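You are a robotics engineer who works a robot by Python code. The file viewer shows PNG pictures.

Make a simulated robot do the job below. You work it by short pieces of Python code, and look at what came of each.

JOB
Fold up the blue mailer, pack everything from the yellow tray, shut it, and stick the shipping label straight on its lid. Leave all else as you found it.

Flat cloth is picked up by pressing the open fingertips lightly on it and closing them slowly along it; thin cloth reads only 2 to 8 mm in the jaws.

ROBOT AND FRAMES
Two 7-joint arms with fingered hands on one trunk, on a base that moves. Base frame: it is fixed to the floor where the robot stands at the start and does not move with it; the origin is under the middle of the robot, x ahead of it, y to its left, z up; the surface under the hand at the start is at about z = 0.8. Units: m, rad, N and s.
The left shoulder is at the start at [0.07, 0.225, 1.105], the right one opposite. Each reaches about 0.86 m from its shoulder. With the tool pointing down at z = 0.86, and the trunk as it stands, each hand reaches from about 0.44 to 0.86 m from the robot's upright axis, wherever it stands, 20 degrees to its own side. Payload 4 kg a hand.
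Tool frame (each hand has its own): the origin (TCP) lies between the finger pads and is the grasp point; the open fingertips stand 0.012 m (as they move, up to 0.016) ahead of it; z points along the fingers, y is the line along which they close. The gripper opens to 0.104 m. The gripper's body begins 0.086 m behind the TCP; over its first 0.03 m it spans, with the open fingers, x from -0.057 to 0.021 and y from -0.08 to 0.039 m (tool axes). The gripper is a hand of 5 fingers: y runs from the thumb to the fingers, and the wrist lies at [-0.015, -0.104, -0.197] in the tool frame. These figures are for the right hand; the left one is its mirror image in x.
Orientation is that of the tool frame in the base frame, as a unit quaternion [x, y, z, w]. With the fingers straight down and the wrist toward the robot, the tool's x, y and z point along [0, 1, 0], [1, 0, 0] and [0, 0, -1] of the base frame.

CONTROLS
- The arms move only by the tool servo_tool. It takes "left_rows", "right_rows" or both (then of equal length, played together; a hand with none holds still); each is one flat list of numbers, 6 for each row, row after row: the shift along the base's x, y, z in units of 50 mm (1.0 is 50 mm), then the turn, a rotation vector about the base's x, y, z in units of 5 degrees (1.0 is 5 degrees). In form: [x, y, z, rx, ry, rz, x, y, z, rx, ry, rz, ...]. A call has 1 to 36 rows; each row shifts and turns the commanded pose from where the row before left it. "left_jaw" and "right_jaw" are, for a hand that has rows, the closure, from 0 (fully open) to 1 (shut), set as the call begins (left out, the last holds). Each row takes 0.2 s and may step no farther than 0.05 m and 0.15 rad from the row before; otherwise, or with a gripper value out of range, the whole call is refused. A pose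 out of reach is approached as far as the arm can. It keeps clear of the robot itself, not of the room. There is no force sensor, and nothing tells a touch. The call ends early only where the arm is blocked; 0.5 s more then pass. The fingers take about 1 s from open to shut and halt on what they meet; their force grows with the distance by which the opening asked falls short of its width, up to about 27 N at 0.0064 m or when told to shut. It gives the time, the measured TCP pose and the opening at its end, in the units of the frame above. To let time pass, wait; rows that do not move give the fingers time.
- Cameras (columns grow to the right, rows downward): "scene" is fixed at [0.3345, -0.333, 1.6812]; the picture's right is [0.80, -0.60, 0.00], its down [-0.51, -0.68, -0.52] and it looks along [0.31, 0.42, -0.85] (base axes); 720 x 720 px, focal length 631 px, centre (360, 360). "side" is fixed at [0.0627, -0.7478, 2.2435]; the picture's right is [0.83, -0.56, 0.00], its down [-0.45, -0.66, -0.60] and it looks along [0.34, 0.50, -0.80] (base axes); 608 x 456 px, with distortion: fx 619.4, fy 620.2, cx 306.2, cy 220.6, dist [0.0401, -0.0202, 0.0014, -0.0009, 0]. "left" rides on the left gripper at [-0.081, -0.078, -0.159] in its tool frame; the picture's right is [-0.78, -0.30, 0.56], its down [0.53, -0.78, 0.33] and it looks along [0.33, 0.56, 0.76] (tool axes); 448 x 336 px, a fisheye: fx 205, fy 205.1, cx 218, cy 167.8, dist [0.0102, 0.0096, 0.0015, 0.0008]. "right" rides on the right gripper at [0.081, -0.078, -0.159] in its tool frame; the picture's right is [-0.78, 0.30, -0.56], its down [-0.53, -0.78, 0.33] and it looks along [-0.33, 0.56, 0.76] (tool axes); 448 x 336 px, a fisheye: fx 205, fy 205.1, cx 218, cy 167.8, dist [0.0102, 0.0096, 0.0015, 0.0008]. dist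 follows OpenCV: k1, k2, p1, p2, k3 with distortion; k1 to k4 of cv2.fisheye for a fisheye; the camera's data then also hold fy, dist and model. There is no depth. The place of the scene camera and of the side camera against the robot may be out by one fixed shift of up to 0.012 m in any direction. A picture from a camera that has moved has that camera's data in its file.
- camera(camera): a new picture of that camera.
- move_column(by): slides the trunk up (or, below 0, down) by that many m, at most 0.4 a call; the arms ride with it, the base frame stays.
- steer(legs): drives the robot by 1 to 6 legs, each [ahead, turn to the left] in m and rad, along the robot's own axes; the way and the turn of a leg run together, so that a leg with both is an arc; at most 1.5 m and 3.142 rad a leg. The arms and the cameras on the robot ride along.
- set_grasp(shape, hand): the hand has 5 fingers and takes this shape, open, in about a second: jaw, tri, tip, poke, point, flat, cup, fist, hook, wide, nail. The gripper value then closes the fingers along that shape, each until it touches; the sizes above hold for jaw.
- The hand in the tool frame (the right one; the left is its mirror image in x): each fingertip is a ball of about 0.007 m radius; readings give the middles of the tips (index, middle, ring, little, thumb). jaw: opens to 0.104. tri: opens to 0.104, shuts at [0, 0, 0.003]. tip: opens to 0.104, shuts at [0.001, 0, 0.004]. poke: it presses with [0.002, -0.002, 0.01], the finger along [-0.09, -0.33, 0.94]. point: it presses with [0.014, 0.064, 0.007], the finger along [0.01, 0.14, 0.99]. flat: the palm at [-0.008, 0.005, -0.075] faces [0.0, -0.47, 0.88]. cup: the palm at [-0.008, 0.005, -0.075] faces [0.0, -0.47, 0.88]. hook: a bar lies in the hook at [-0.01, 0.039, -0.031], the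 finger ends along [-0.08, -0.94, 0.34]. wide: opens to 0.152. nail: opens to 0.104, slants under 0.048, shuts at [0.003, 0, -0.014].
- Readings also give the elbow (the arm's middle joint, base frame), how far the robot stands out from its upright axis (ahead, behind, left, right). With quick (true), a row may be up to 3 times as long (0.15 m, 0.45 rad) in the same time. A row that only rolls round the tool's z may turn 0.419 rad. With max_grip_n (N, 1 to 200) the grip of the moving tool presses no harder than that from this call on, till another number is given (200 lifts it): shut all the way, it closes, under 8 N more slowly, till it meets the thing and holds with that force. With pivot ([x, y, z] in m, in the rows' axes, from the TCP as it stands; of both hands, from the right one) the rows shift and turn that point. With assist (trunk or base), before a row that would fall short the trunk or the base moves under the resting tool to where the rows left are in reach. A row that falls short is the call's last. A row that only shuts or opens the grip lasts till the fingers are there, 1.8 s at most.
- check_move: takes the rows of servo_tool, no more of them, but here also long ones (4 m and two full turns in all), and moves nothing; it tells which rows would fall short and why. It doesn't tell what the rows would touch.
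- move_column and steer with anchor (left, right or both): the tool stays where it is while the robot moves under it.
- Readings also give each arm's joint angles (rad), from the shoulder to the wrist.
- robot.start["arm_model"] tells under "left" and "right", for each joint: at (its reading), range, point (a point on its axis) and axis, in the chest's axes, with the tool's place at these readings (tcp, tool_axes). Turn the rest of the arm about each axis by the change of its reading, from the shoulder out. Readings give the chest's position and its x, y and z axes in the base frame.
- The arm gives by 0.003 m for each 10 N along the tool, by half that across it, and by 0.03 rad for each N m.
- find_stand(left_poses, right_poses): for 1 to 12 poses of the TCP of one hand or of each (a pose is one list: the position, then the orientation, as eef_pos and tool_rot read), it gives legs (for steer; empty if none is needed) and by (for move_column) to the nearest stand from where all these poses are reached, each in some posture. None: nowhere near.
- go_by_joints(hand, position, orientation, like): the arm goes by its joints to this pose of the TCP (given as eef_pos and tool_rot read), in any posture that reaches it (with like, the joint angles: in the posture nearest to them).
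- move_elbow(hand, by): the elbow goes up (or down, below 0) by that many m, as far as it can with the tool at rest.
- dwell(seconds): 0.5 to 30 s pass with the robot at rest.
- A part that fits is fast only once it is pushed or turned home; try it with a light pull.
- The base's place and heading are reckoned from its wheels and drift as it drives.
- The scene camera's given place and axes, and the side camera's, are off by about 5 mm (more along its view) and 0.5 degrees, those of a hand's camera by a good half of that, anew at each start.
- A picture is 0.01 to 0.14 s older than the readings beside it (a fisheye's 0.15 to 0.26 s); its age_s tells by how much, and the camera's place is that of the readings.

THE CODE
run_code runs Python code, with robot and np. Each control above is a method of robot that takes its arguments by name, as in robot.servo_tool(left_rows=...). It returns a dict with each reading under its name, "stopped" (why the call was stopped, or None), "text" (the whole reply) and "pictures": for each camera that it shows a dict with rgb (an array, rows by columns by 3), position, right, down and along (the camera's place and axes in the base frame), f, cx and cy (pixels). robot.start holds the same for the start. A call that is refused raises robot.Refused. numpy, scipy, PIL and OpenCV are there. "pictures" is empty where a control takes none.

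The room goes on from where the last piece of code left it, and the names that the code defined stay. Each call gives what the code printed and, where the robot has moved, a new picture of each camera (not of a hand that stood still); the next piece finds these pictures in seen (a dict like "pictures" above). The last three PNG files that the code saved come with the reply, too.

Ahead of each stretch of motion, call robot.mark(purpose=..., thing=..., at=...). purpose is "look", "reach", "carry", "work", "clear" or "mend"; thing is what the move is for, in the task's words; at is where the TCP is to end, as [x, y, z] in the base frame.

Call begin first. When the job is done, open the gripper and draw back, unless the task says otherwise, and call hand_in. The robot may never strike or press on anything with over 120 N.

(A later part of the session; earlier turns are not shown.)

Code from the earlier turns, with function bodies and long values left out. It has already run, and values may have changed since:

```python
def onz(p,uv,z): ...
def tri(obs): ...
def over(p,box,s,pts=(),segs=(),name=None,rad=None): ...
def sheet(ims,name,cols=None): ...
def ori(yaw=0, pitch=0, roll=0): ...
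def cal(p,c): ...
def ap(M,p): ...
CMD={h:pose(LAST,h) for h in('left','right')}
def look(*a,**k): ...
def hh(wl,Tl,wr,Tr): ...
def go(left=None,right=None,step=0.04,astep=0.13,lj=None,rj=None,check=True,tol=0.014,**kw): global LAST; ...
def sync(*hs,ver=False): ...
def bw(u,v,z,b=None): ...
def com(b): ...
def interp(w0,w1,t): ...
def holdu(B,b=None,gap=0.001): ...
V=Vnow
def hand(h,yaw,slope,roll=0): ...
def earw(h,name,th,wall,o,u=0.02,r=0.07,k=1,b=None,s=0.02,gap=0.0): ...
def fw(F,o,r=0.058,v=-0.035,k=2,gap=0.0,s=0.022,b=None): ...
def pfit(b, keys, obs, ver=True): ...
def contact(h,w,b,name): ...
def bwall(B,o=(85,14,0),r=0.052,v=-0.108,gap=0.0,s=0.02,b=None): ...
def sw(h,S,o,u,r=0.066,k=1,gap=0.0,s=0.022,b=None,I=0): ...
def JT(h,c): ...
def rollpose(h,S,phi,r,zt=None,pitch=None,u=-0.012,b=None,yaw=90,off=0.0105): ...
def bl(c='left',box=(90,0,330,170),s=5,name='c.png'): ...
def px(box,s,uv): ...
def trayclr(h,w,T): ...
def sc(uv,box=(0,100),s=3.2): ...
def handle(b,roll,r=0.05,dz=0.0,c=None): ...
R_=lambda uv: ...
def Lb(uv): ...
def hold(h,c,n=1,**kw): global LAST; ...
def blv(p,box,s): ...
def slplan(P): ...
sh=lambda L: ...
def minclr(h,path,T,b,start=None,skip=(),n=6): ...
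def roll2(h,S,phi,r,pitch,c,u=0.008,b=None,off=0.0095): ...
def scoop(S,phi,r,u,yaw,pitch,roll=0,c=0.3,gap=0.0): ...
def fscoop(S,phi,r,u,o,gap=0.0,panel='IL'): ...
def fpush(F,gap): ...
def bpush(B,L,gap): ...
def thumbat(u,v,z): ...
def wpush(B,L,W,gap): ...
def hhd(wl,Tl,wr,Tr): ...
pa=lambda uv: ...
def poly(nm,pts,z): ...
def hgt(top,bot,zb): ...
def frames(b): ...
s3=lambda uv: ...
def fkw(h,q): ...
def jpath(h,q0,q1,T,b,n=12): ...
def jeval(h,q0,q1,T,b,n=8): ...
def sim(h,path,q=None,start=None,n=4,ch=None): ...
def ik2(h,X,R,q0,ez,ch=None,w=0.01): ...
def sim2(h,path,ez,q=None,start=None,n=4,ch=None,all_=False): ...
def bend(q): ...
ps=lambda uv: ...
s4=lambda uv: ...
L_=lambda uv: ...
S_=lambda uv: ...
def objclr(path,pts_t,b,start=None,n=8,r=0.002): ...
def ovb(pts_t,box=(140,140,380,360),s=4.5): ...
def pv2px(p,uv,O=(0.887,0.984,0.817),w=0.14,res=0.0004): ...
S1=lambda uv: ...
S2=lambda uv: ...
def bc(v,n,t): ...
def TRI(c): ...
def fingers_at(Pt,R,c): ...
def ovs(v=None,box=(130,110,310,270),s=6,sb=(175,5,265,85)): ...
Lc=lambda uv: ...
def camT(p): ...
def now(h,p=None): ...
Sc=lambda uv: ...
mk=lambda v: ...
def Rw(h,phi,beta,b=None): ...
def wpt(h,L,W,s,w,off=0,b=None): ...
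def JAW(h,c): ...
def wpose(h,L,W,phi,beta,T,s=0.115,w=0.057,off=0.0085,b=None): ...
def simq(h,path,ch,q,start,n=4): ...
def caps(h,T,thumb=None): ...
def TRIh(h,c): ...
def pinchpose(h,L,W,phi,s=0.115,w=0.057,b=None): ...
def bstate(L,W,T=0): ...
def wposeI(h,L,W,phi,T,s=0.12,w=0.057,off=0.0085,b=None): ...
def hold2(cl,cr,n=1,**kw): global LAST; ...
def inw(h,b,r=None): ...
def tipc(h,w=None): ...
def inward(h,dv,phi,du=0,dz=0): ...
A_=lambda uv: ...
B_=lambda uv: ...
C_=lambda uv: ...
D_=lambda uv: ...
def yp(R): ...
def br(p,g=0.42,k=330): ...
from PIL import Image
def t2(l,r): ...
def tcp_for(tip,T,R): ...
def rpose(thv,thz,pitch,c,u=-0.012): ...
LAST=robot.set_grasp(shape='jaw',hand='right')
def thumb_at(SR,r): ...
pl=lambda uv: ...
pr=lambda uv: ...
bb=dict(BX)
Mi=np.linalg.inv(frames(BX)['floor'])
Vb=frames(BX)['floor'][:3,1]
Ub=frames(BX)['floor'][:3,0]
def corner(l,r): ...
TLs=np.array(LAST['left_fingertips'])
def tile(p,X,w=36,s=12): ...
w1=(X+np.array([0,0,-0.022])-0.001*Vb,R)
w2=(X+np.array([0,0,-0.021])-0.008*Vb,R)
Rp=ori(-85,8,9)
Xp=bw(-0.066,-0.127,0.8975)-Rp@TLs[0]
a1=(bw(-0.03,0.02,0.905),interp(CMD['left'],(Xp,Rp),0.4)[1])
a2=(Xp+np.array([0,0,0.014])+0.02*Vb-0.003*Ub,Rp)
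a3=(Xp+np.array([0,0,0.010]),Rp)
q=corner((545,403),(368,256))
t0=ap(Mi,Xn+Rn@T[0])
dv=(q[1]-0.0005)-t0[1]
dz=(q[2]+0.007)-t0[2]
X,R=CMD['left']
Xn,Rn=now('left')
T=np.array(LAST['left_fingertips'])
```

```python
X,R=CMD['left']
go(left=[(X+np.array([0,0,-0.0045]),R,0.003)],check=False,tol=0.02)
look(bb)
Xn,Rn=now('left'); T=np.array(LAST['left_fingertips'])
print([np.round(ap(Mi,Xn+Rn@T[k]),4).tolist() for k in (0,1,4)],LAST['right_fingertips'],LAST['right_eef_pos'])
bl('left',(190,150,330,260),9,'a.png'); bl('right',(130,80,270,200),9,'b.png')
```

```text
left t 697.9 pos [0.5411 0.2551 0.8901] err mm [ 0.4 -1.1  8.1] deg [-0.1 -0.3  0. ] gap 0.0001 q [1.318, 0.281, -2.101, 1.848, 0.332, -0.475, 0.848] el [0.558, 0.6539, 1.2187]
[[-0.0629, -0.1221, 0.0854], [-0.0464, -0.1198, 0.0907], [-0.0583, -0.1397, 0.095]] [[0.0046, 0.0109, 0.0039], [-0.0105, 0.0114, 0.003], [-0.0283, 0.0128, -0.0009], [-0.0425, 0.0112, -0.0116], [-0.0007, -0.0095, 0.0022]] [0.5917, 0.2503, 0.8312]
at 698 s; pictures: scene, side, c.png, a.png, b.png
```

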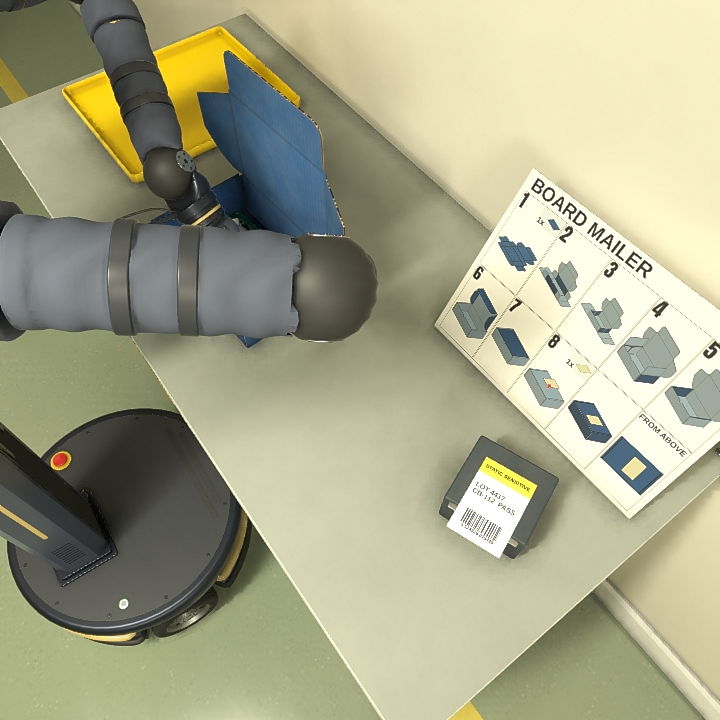

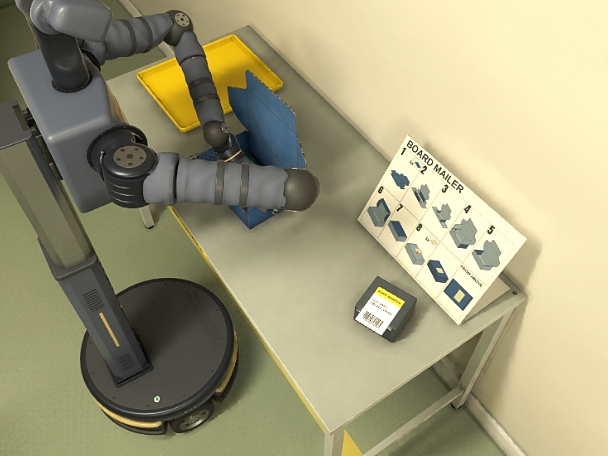

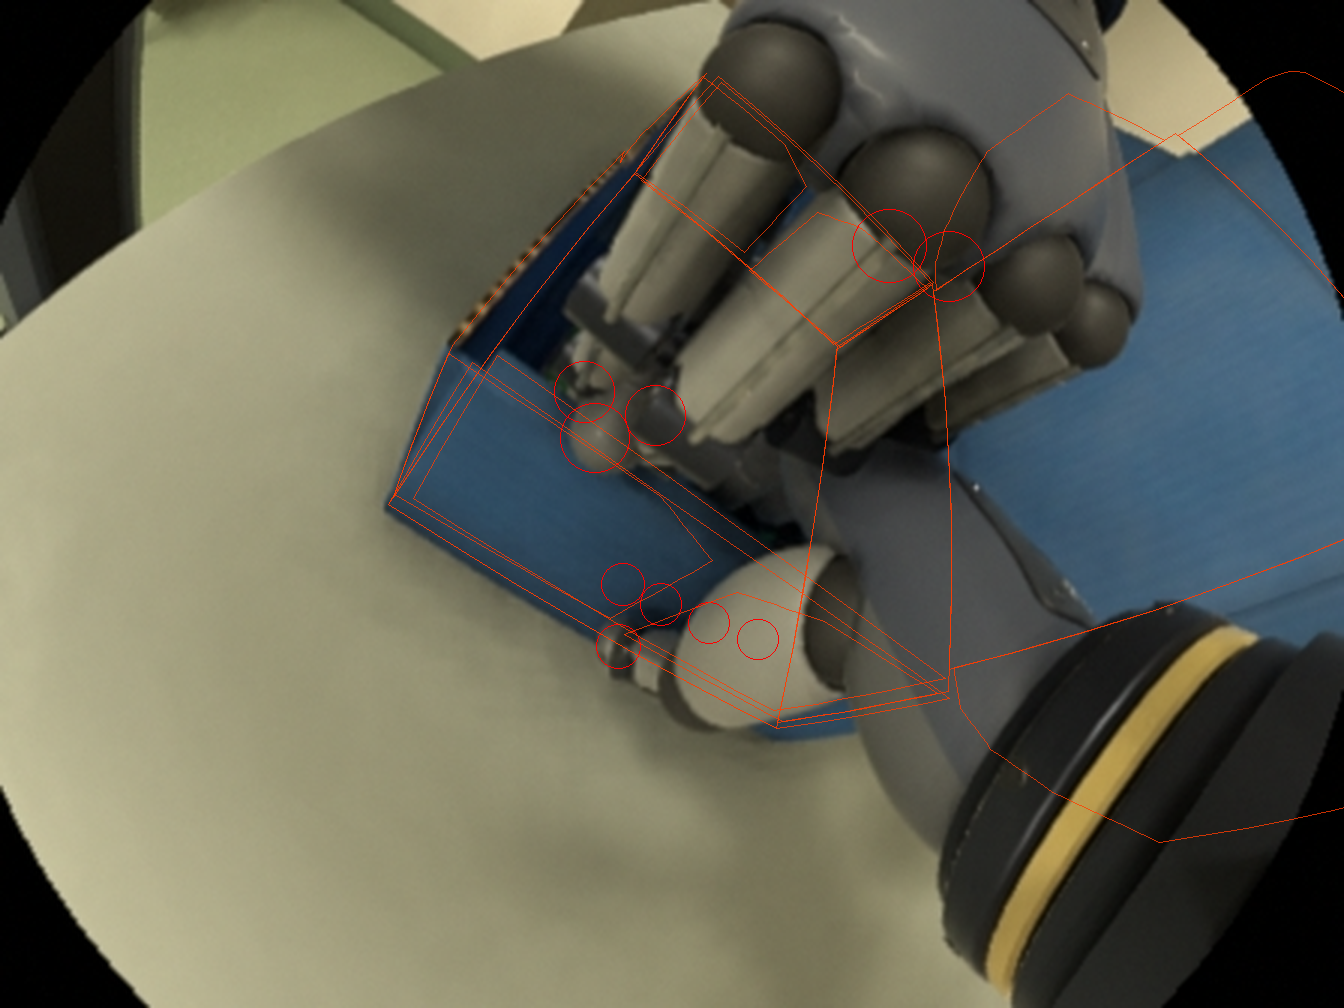

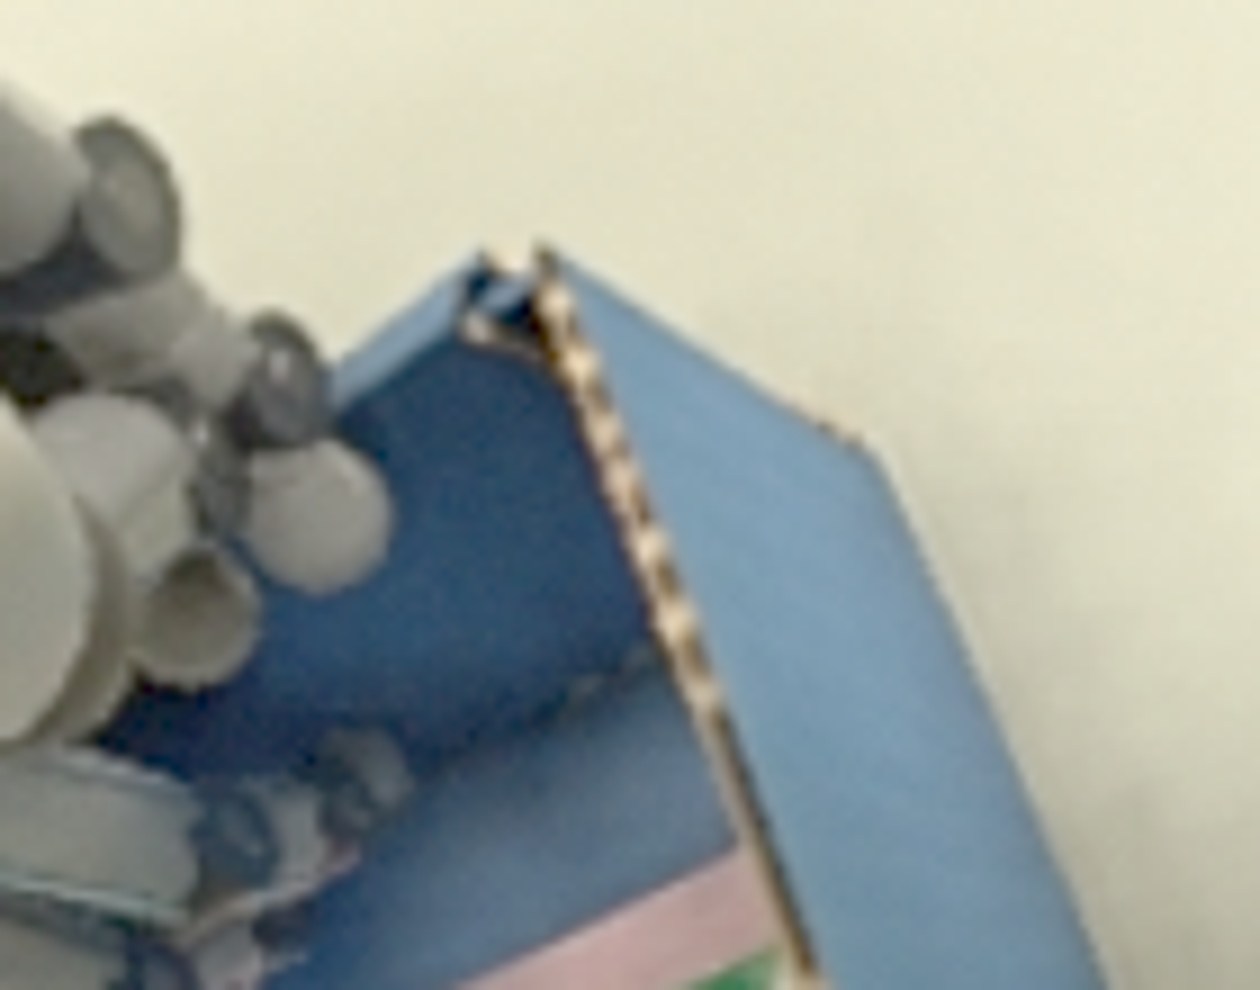

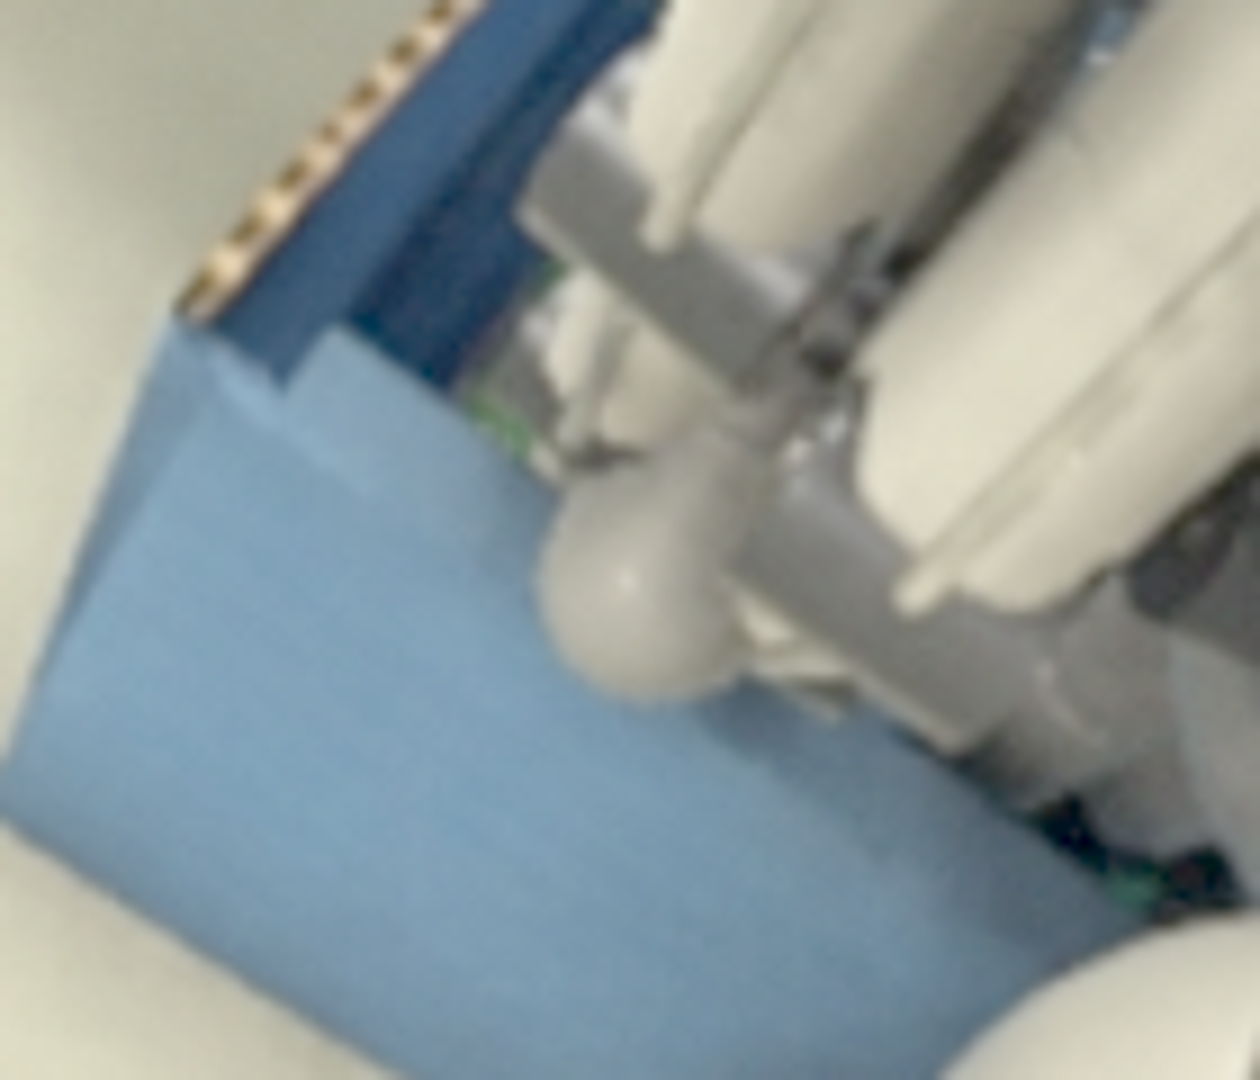

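```python
X,R=CMD['right']
go(right=[(X+0.003*Vb,R,0.001)],rj=0.70,max_grip_n=200,check=False)
look(bb); Va=V; print(LAST['right_fingertips'])
X,R=CMD['left']
go(left=[(X+np.array([0,0,0.028]),R,0.008)],lj=0.95,check=False)
look(bb); Vb_=V
LAST=robot.dwell(seconds=2.0)
look(bb); print(LAST['right_fingertips'],LAST['right_finger_gap'])
ims=[Image.fromarray(br(p,0.45,330)['rgb']).crop((210,160,300,285)).resize((630,875),Image.BICUBIC) for p in (Va['left'],Vb_['left'],V['left'])]
sheet(ims,'a.png')
ims=[Image.fromarray(br(p,0.55,300)['rgb']).crop((125,90,215,180)).resize((630,630),Image.BICUBIC) for p in (Va['right'],Vb_['right'],V['right'])]
sheet(ims,'b.png')
```

```text
right t 698.9 pos [0.5924 0.2531 0.8315] err mm [ 0.5 -1.4 -2.4] deg [0.5 0.1 0.2] gap 0.0326 q [1.428, 0.55, -2.33, 1.55, -0.513, 0.386, 1.478] el [0.5006, -0.0306, 1.2554]
[[0.0065, 0.025, 0.0039], [-0.0114, 0.0241, 0.0026], [-0.0279, 0.0221, -0.0003], [-0.0419, 0.0215, -0.0124], [-0.0003, -0.0227, 0.0031]]
left t 700.4 pos [0.542  0.2553 0.9079] err mm [ 1.3 -0.9 -2.1] deg [ 0.2 -0.1  0.1] gap 0.0016 q [1.388, 0.281, -2.11, 1.902, 0.379, -0.492, 0.864] el [0.5659, 0.6524, 1.2428]
[[0.0055, 0.0227, 0.0043], [-0.0124, 0.0227, 0.0036], [-0.0284, 0.023, -0.0003], [-0.0417, 0.0251, -0.0111], [0.0002, -0.0244, 0.0032]] 0.0316
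at 702 s; pictures: scene, right, left, side, c.png, a.png, b.png
```

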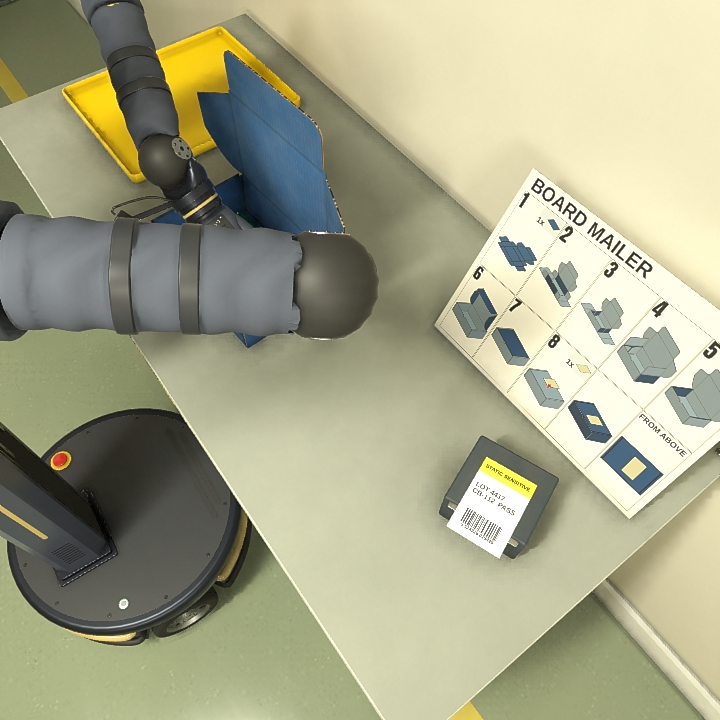

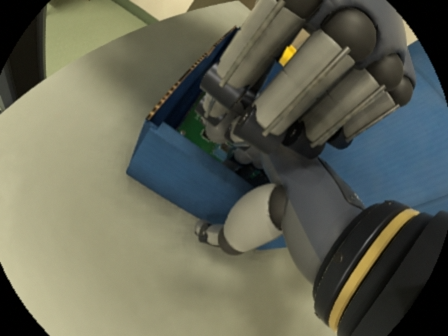

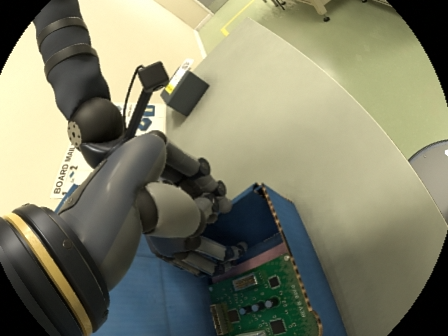

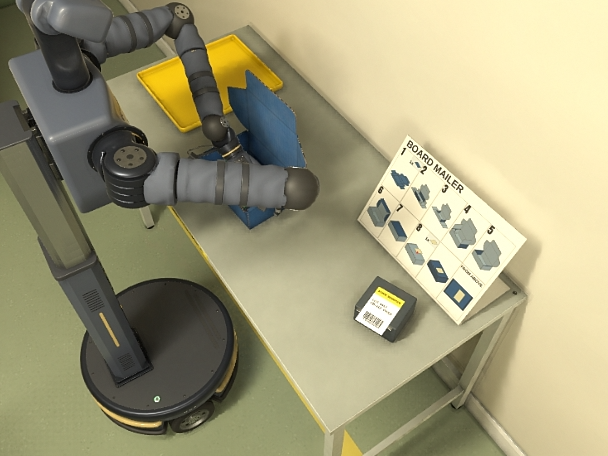

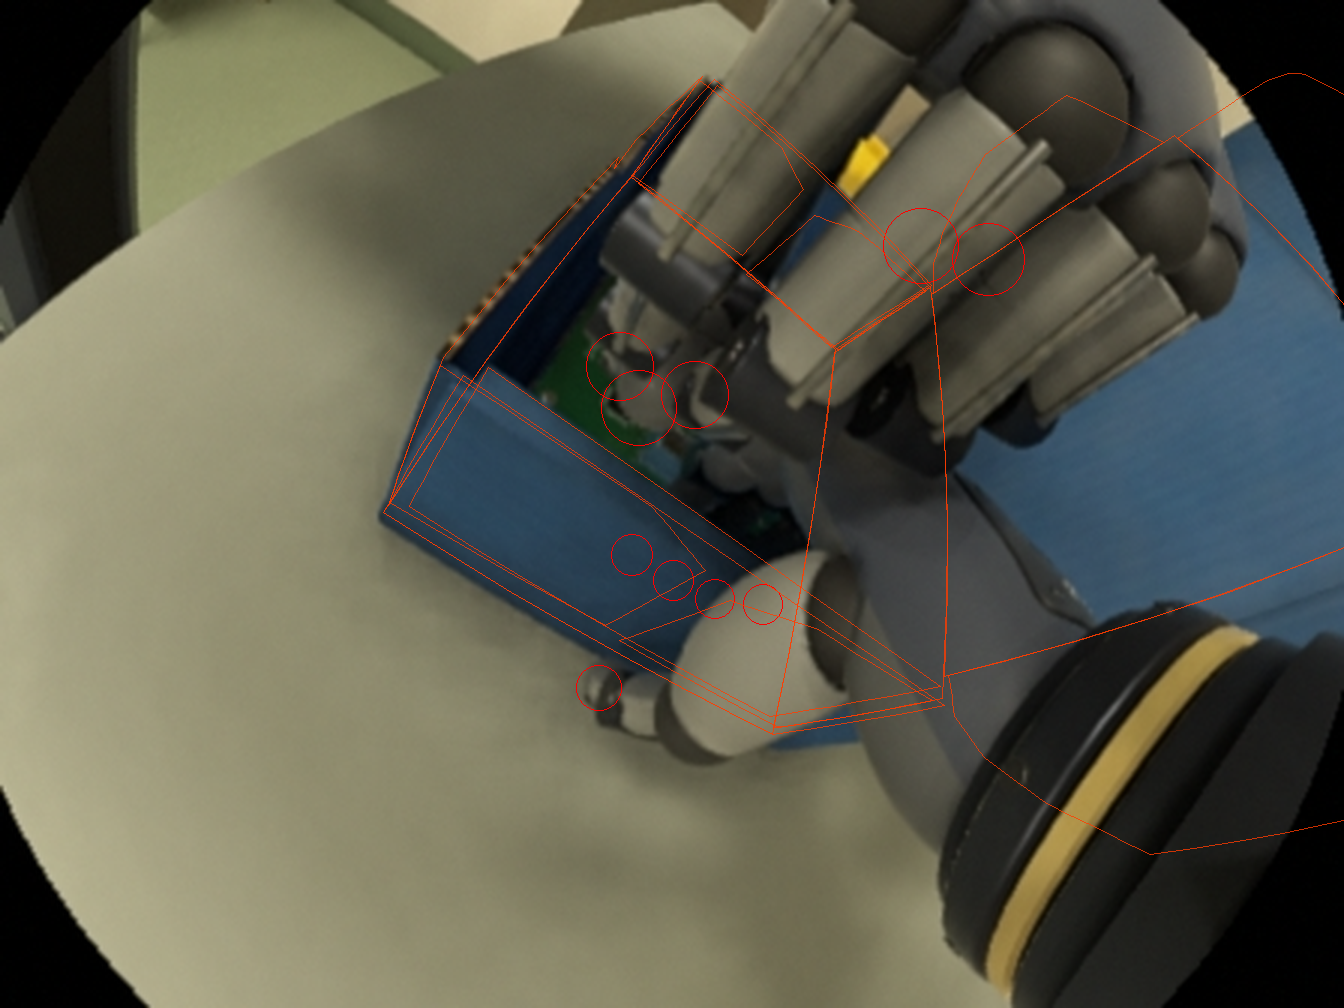

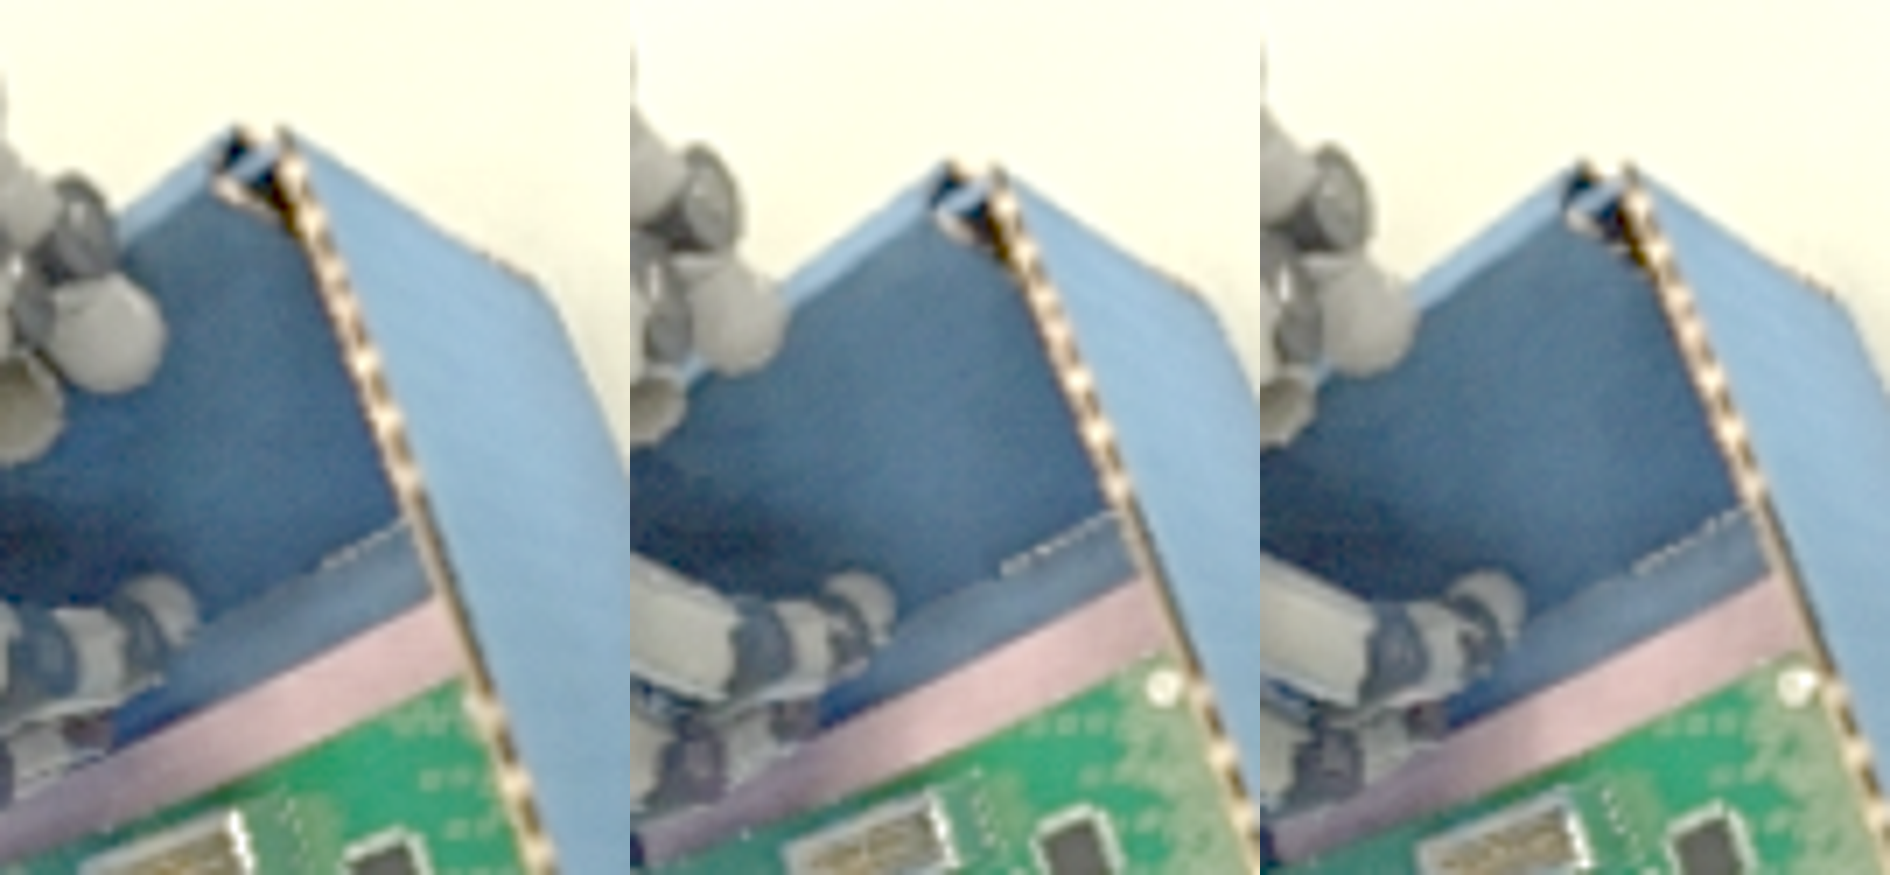

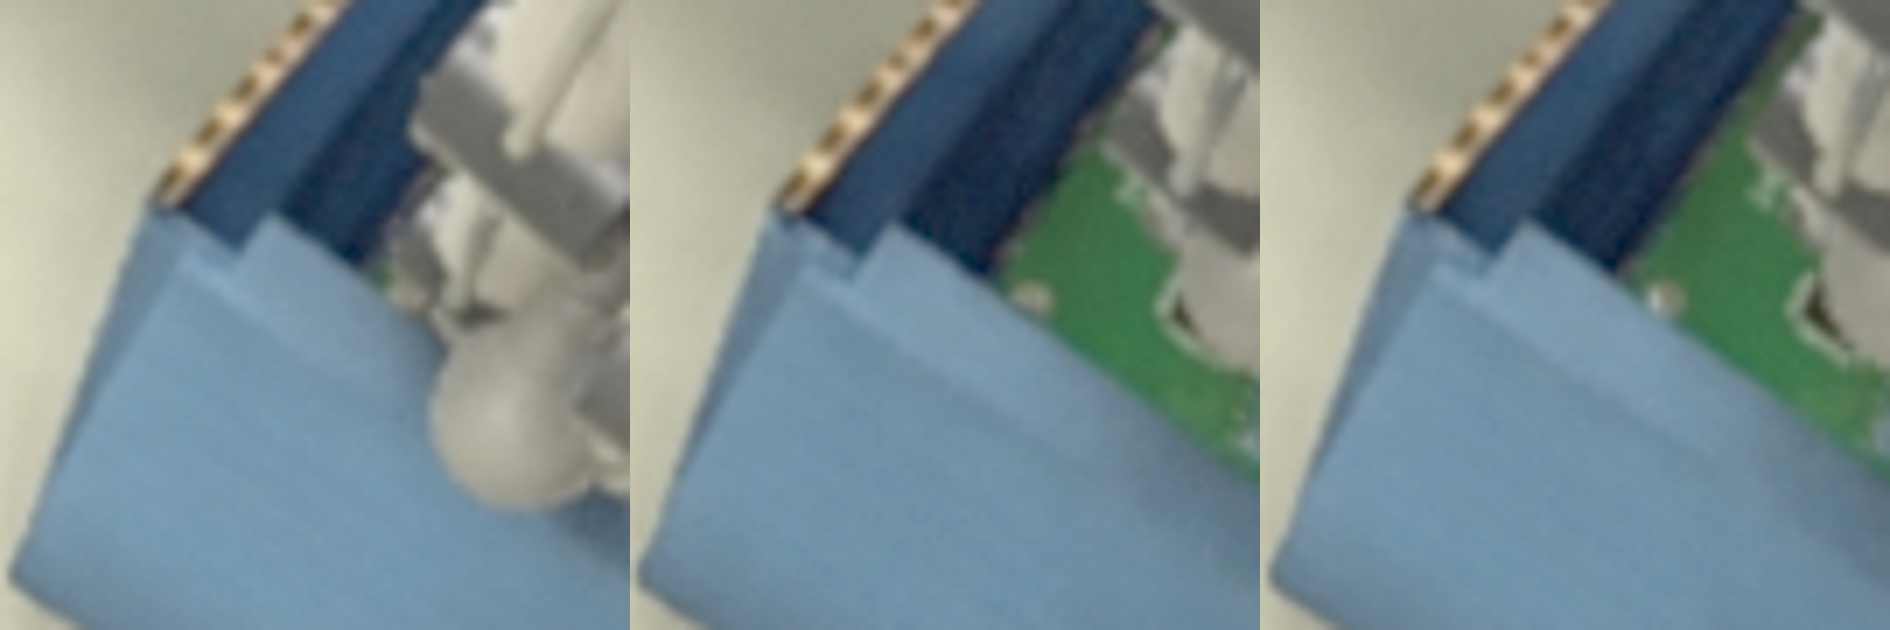

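```python
TP=np.array([[-0.0026,0.0003,0.0034],[0.010,-0.007,-0.058],[0.025,-0.0073,-0.0584],[0.0367,-0.0086,-0.0637],[0,-0.045,-0.03]])
Rp=ori(-85,17,4); Xp=bw(-0.071,-0.128,0.8975)-Rp@TP[0]
wRn=now('right'); TRn=np.array(LAST['right_fingertips'])
print(hh((Xp,Rp),TP,wRn,TRn)); h1=(Xp+np.array([0,0,0.024])+0.008*Vb-0.003*Ub,Rp); sim('left',[h1,(Xp,Rp)])
X,R=CMD['right']
robot.mark(purpose='mend',thing='right side wall of the blue mailer',at=[float(x) for x in Xp])
go(left=[(h1[0],h1[1],0.008)],right=[(X-0.002*Vb+np.array([0,0,-0.002]),R)],lj=0.75,rj=1.0,max_grip_n=14)
LAST=robot.set_grasp(shape='poke',hand='left'); print(LAST['left_fingertips'],LAST['left_eef_pos'],LAST['right_fingertips'],LAST['time_s'])
sync('left'); print(CMD['left'][0]-h1[0])
look(bb)
bl('left',(170,130,330,280),8,'a.png'); bl('right',(110,20,300,200),7,'b.png')
```

```text
f2-palm 13
[0.527 0.265 0.925] [ 1.29  0.43 -2.03  1.95  0.27 -0.33  0.87] 0.0 el [0.54 0.7  1.22]
[0.53  0.257 0.901] [ 1.23  0.4  -2.02  1.87  0.24 -0.31  0.86] 0.0 el [0.54 0.69 1.2 ]
3 rows: every row is in reach
left t 704.2 pos [0.5271 0.2638 0.9252] err mm [ 0.3 -0.7  0.4] deg [0.2 0.  0.2] gap 0.0103 q [1.288, 0.433, -2.03, 1.951, 0.274, -0.342, 0.871] el [0.5428, 0.703, 1.213]
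right t 704.2 pos [0.5923 0.2524 0.8301] err mm [ 0.3 -0.1 -1.8] deg [0.2 0.  0.1] gap 0.0177 q [1.428, 0.546, -2.337, 1.548, -0.515, 0.379, 1.482] el [0.5001, -0.0285, 1.2554]
[[-0.0021, 0.0028, 0.0038], [0.0083, -0.0033, -0.0437], [0.0252, -0.0074, -0.0506], [0.0376, -0.0083, -0.0562], [-0.0098, 0.0008, -0.0401]] [0.5273, 0.264, 0.9251] [[0.0063, 0.015, 0.0033], [-0.0119, 0.0161, 0.0033], [-0.028, 0.0162, 0.0005], [-0.0421, 0.0161, -0.0129], [-0.0001, -0.0041, 0.0011]] 706.2
[-0.0003  0.     -0.0002]
at 706 s; pictures: scene, right, left, side, c.png, a.png, b.png
```

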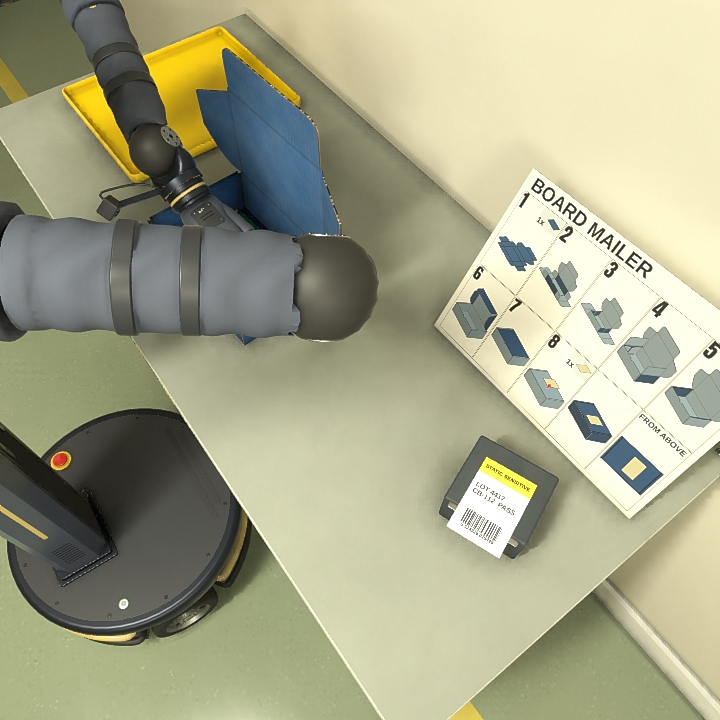

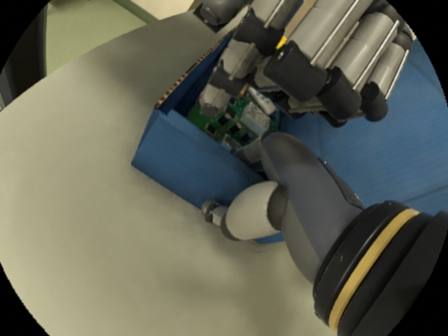

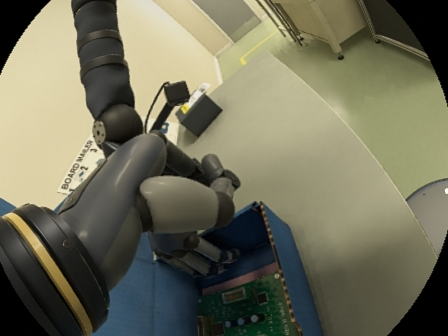

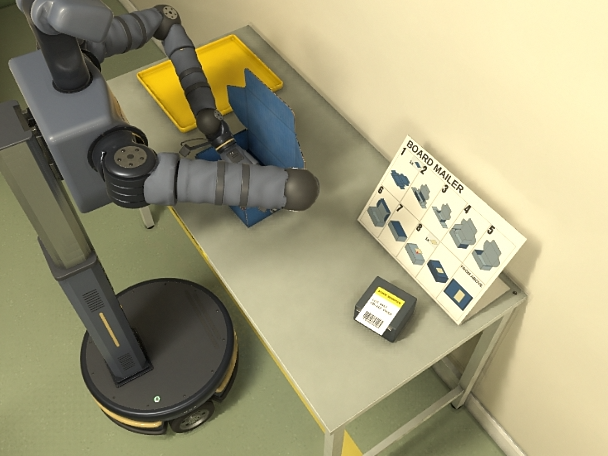

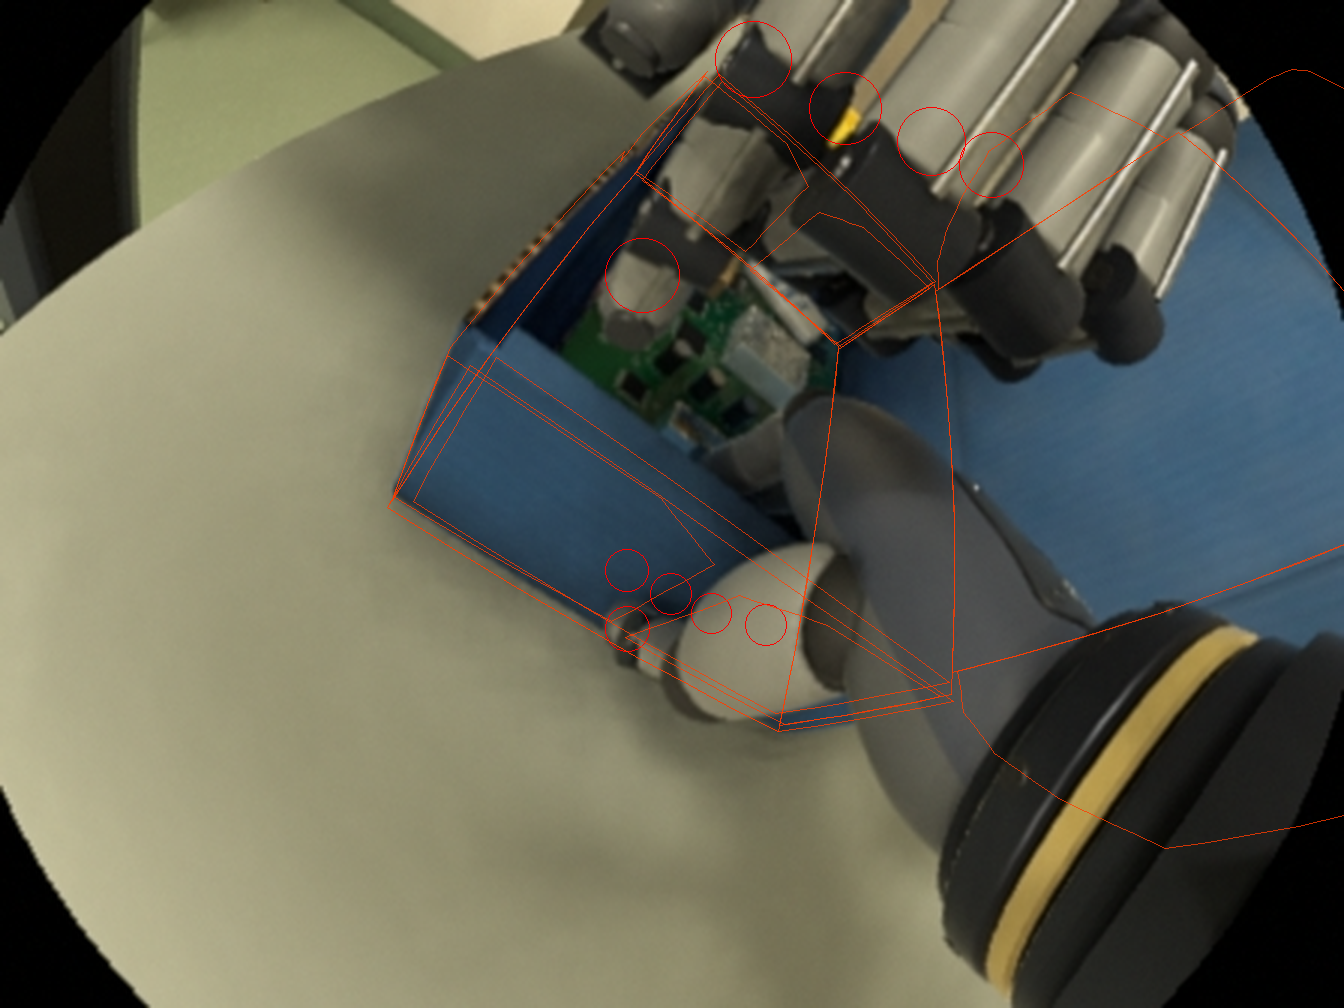

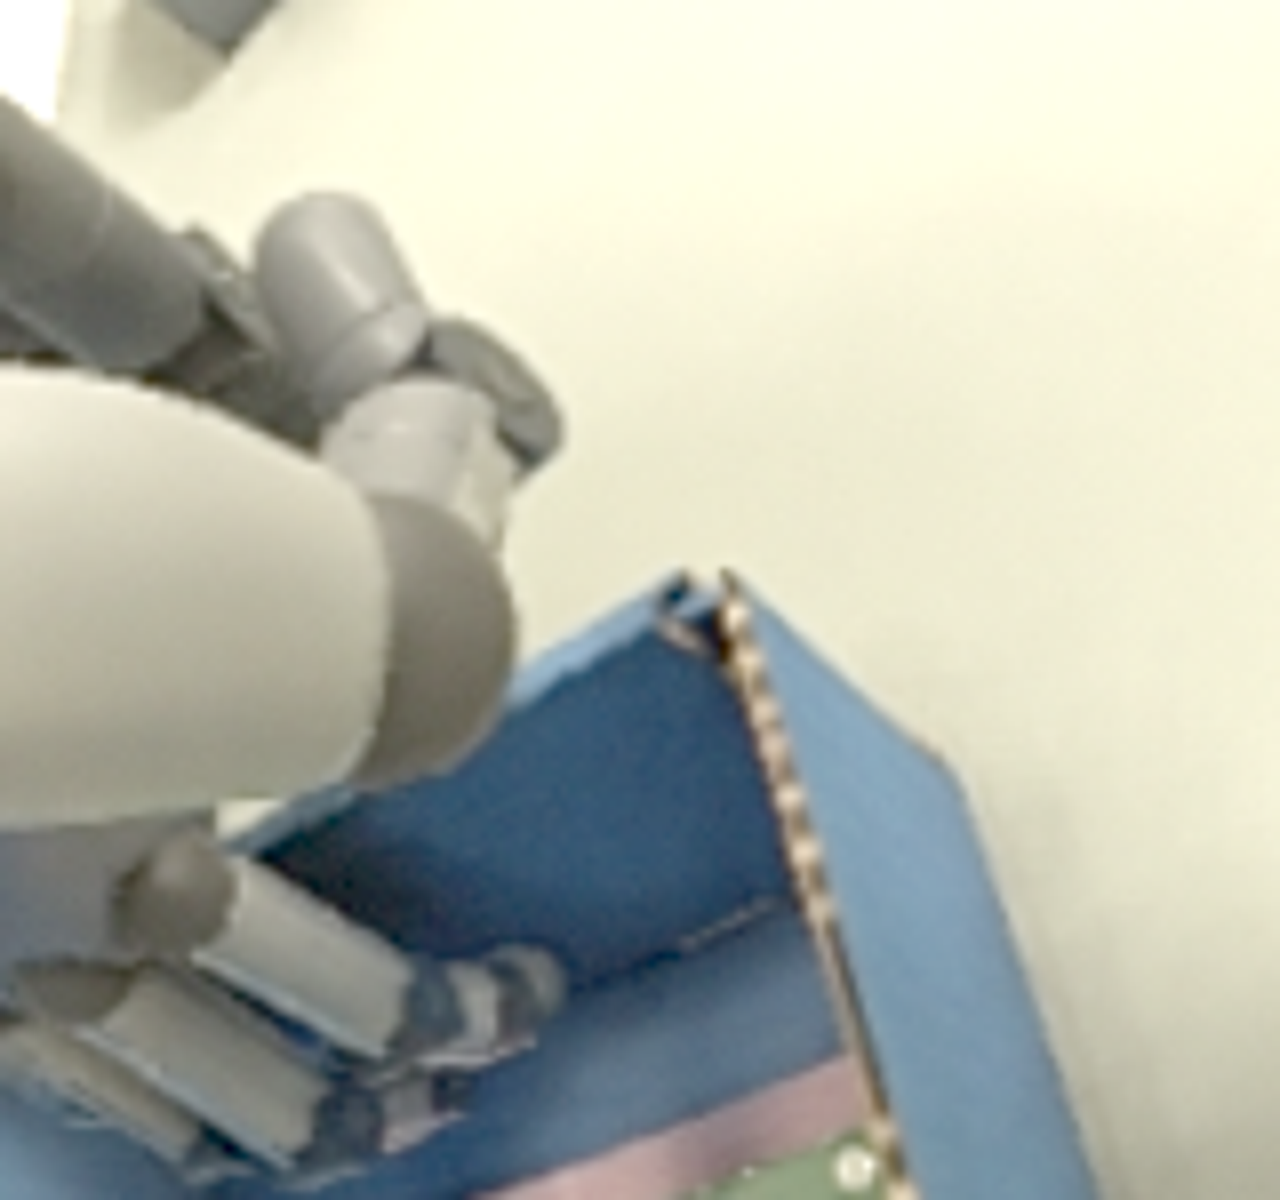

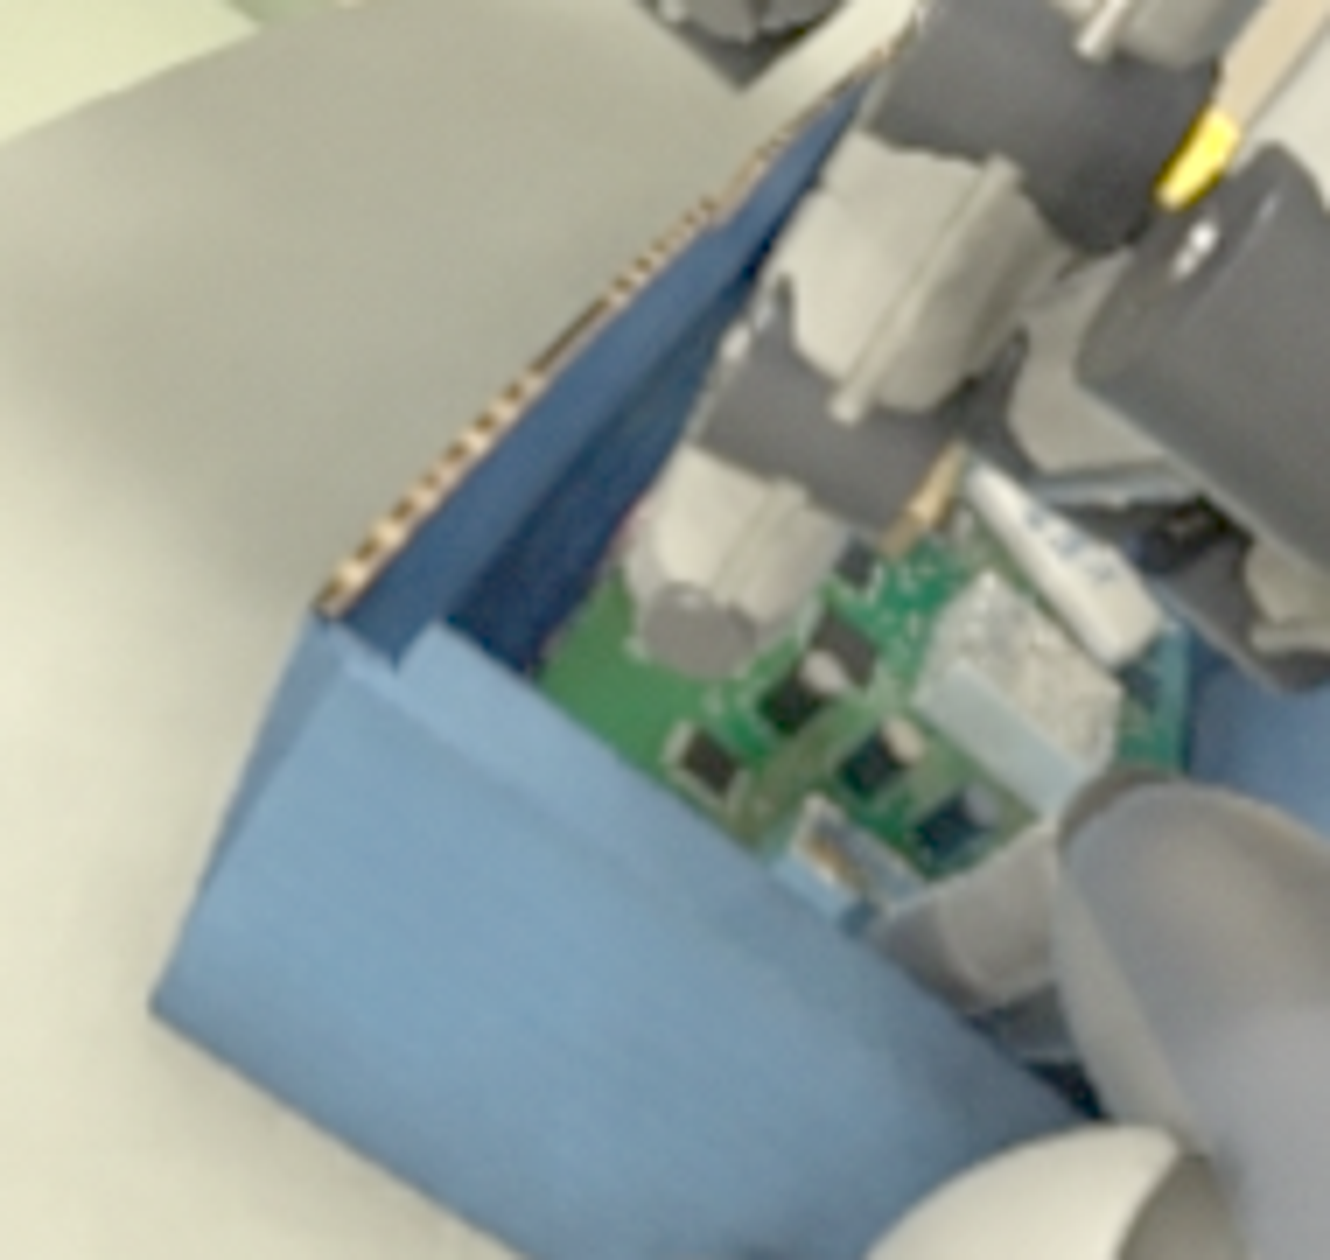

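```python
X,e=tri([(V['left'],px((170,130),8,(660,622))),(V['right'],px((110,20),7,(440,622)))]); q=ap(Mi,X); print(np.round(q,4),np.round(e,1).tolist())
Xn,Rn=now('left'); T=np.array(LAST['left_fingertips']); print(np.round(ap(Mi,Xn+Rn@T[0]),4))
print(robot.check_move(left_rows=[0]*6)['text'], CMD['left'][0]+CMD['left'][1]@T[0])
for uv in [(680,950),(775,903)]: print(np.round(ap(Mi,onz(V['left'],px((170,130),8,uv),0.803)),4))
print(np.round(ap(Mi,onz(V['right'],px((110,20),7,(152,1005)),0.7995)),4))
p=cal(robot.camera(camera='right')['pictures']['right'],'right')
over(br(p,0.55,300),(150,40,270,150),10,[Xn+Rn@T[0]],[],'a.png',rad=0.007)
```

```text
[-0.0861 -0.1224  0.09  ] [[-0.1, 0.0], [-0.1, -0.0]]
[-0.0729 -0.1215  0.1203]
every row is in reach
left fingertips at the last pose, as now bent (base frame): [[0.525, 0.26, 0.921], [0.531, 0.281, 0.966], [0.546, 0.288, 0.973], [0.558, 0.292, 0.979], [0.513, 0.275, 0.962]] [0.5249 0.2606 0.9217]
[-0.0293 -0.1253  0.002 ]
[-0.0497 -0.1249  0.002 ]
[-0.0905 -0.1271 -0.0015]
at 706 s; pictures: scene, side, a.png
```

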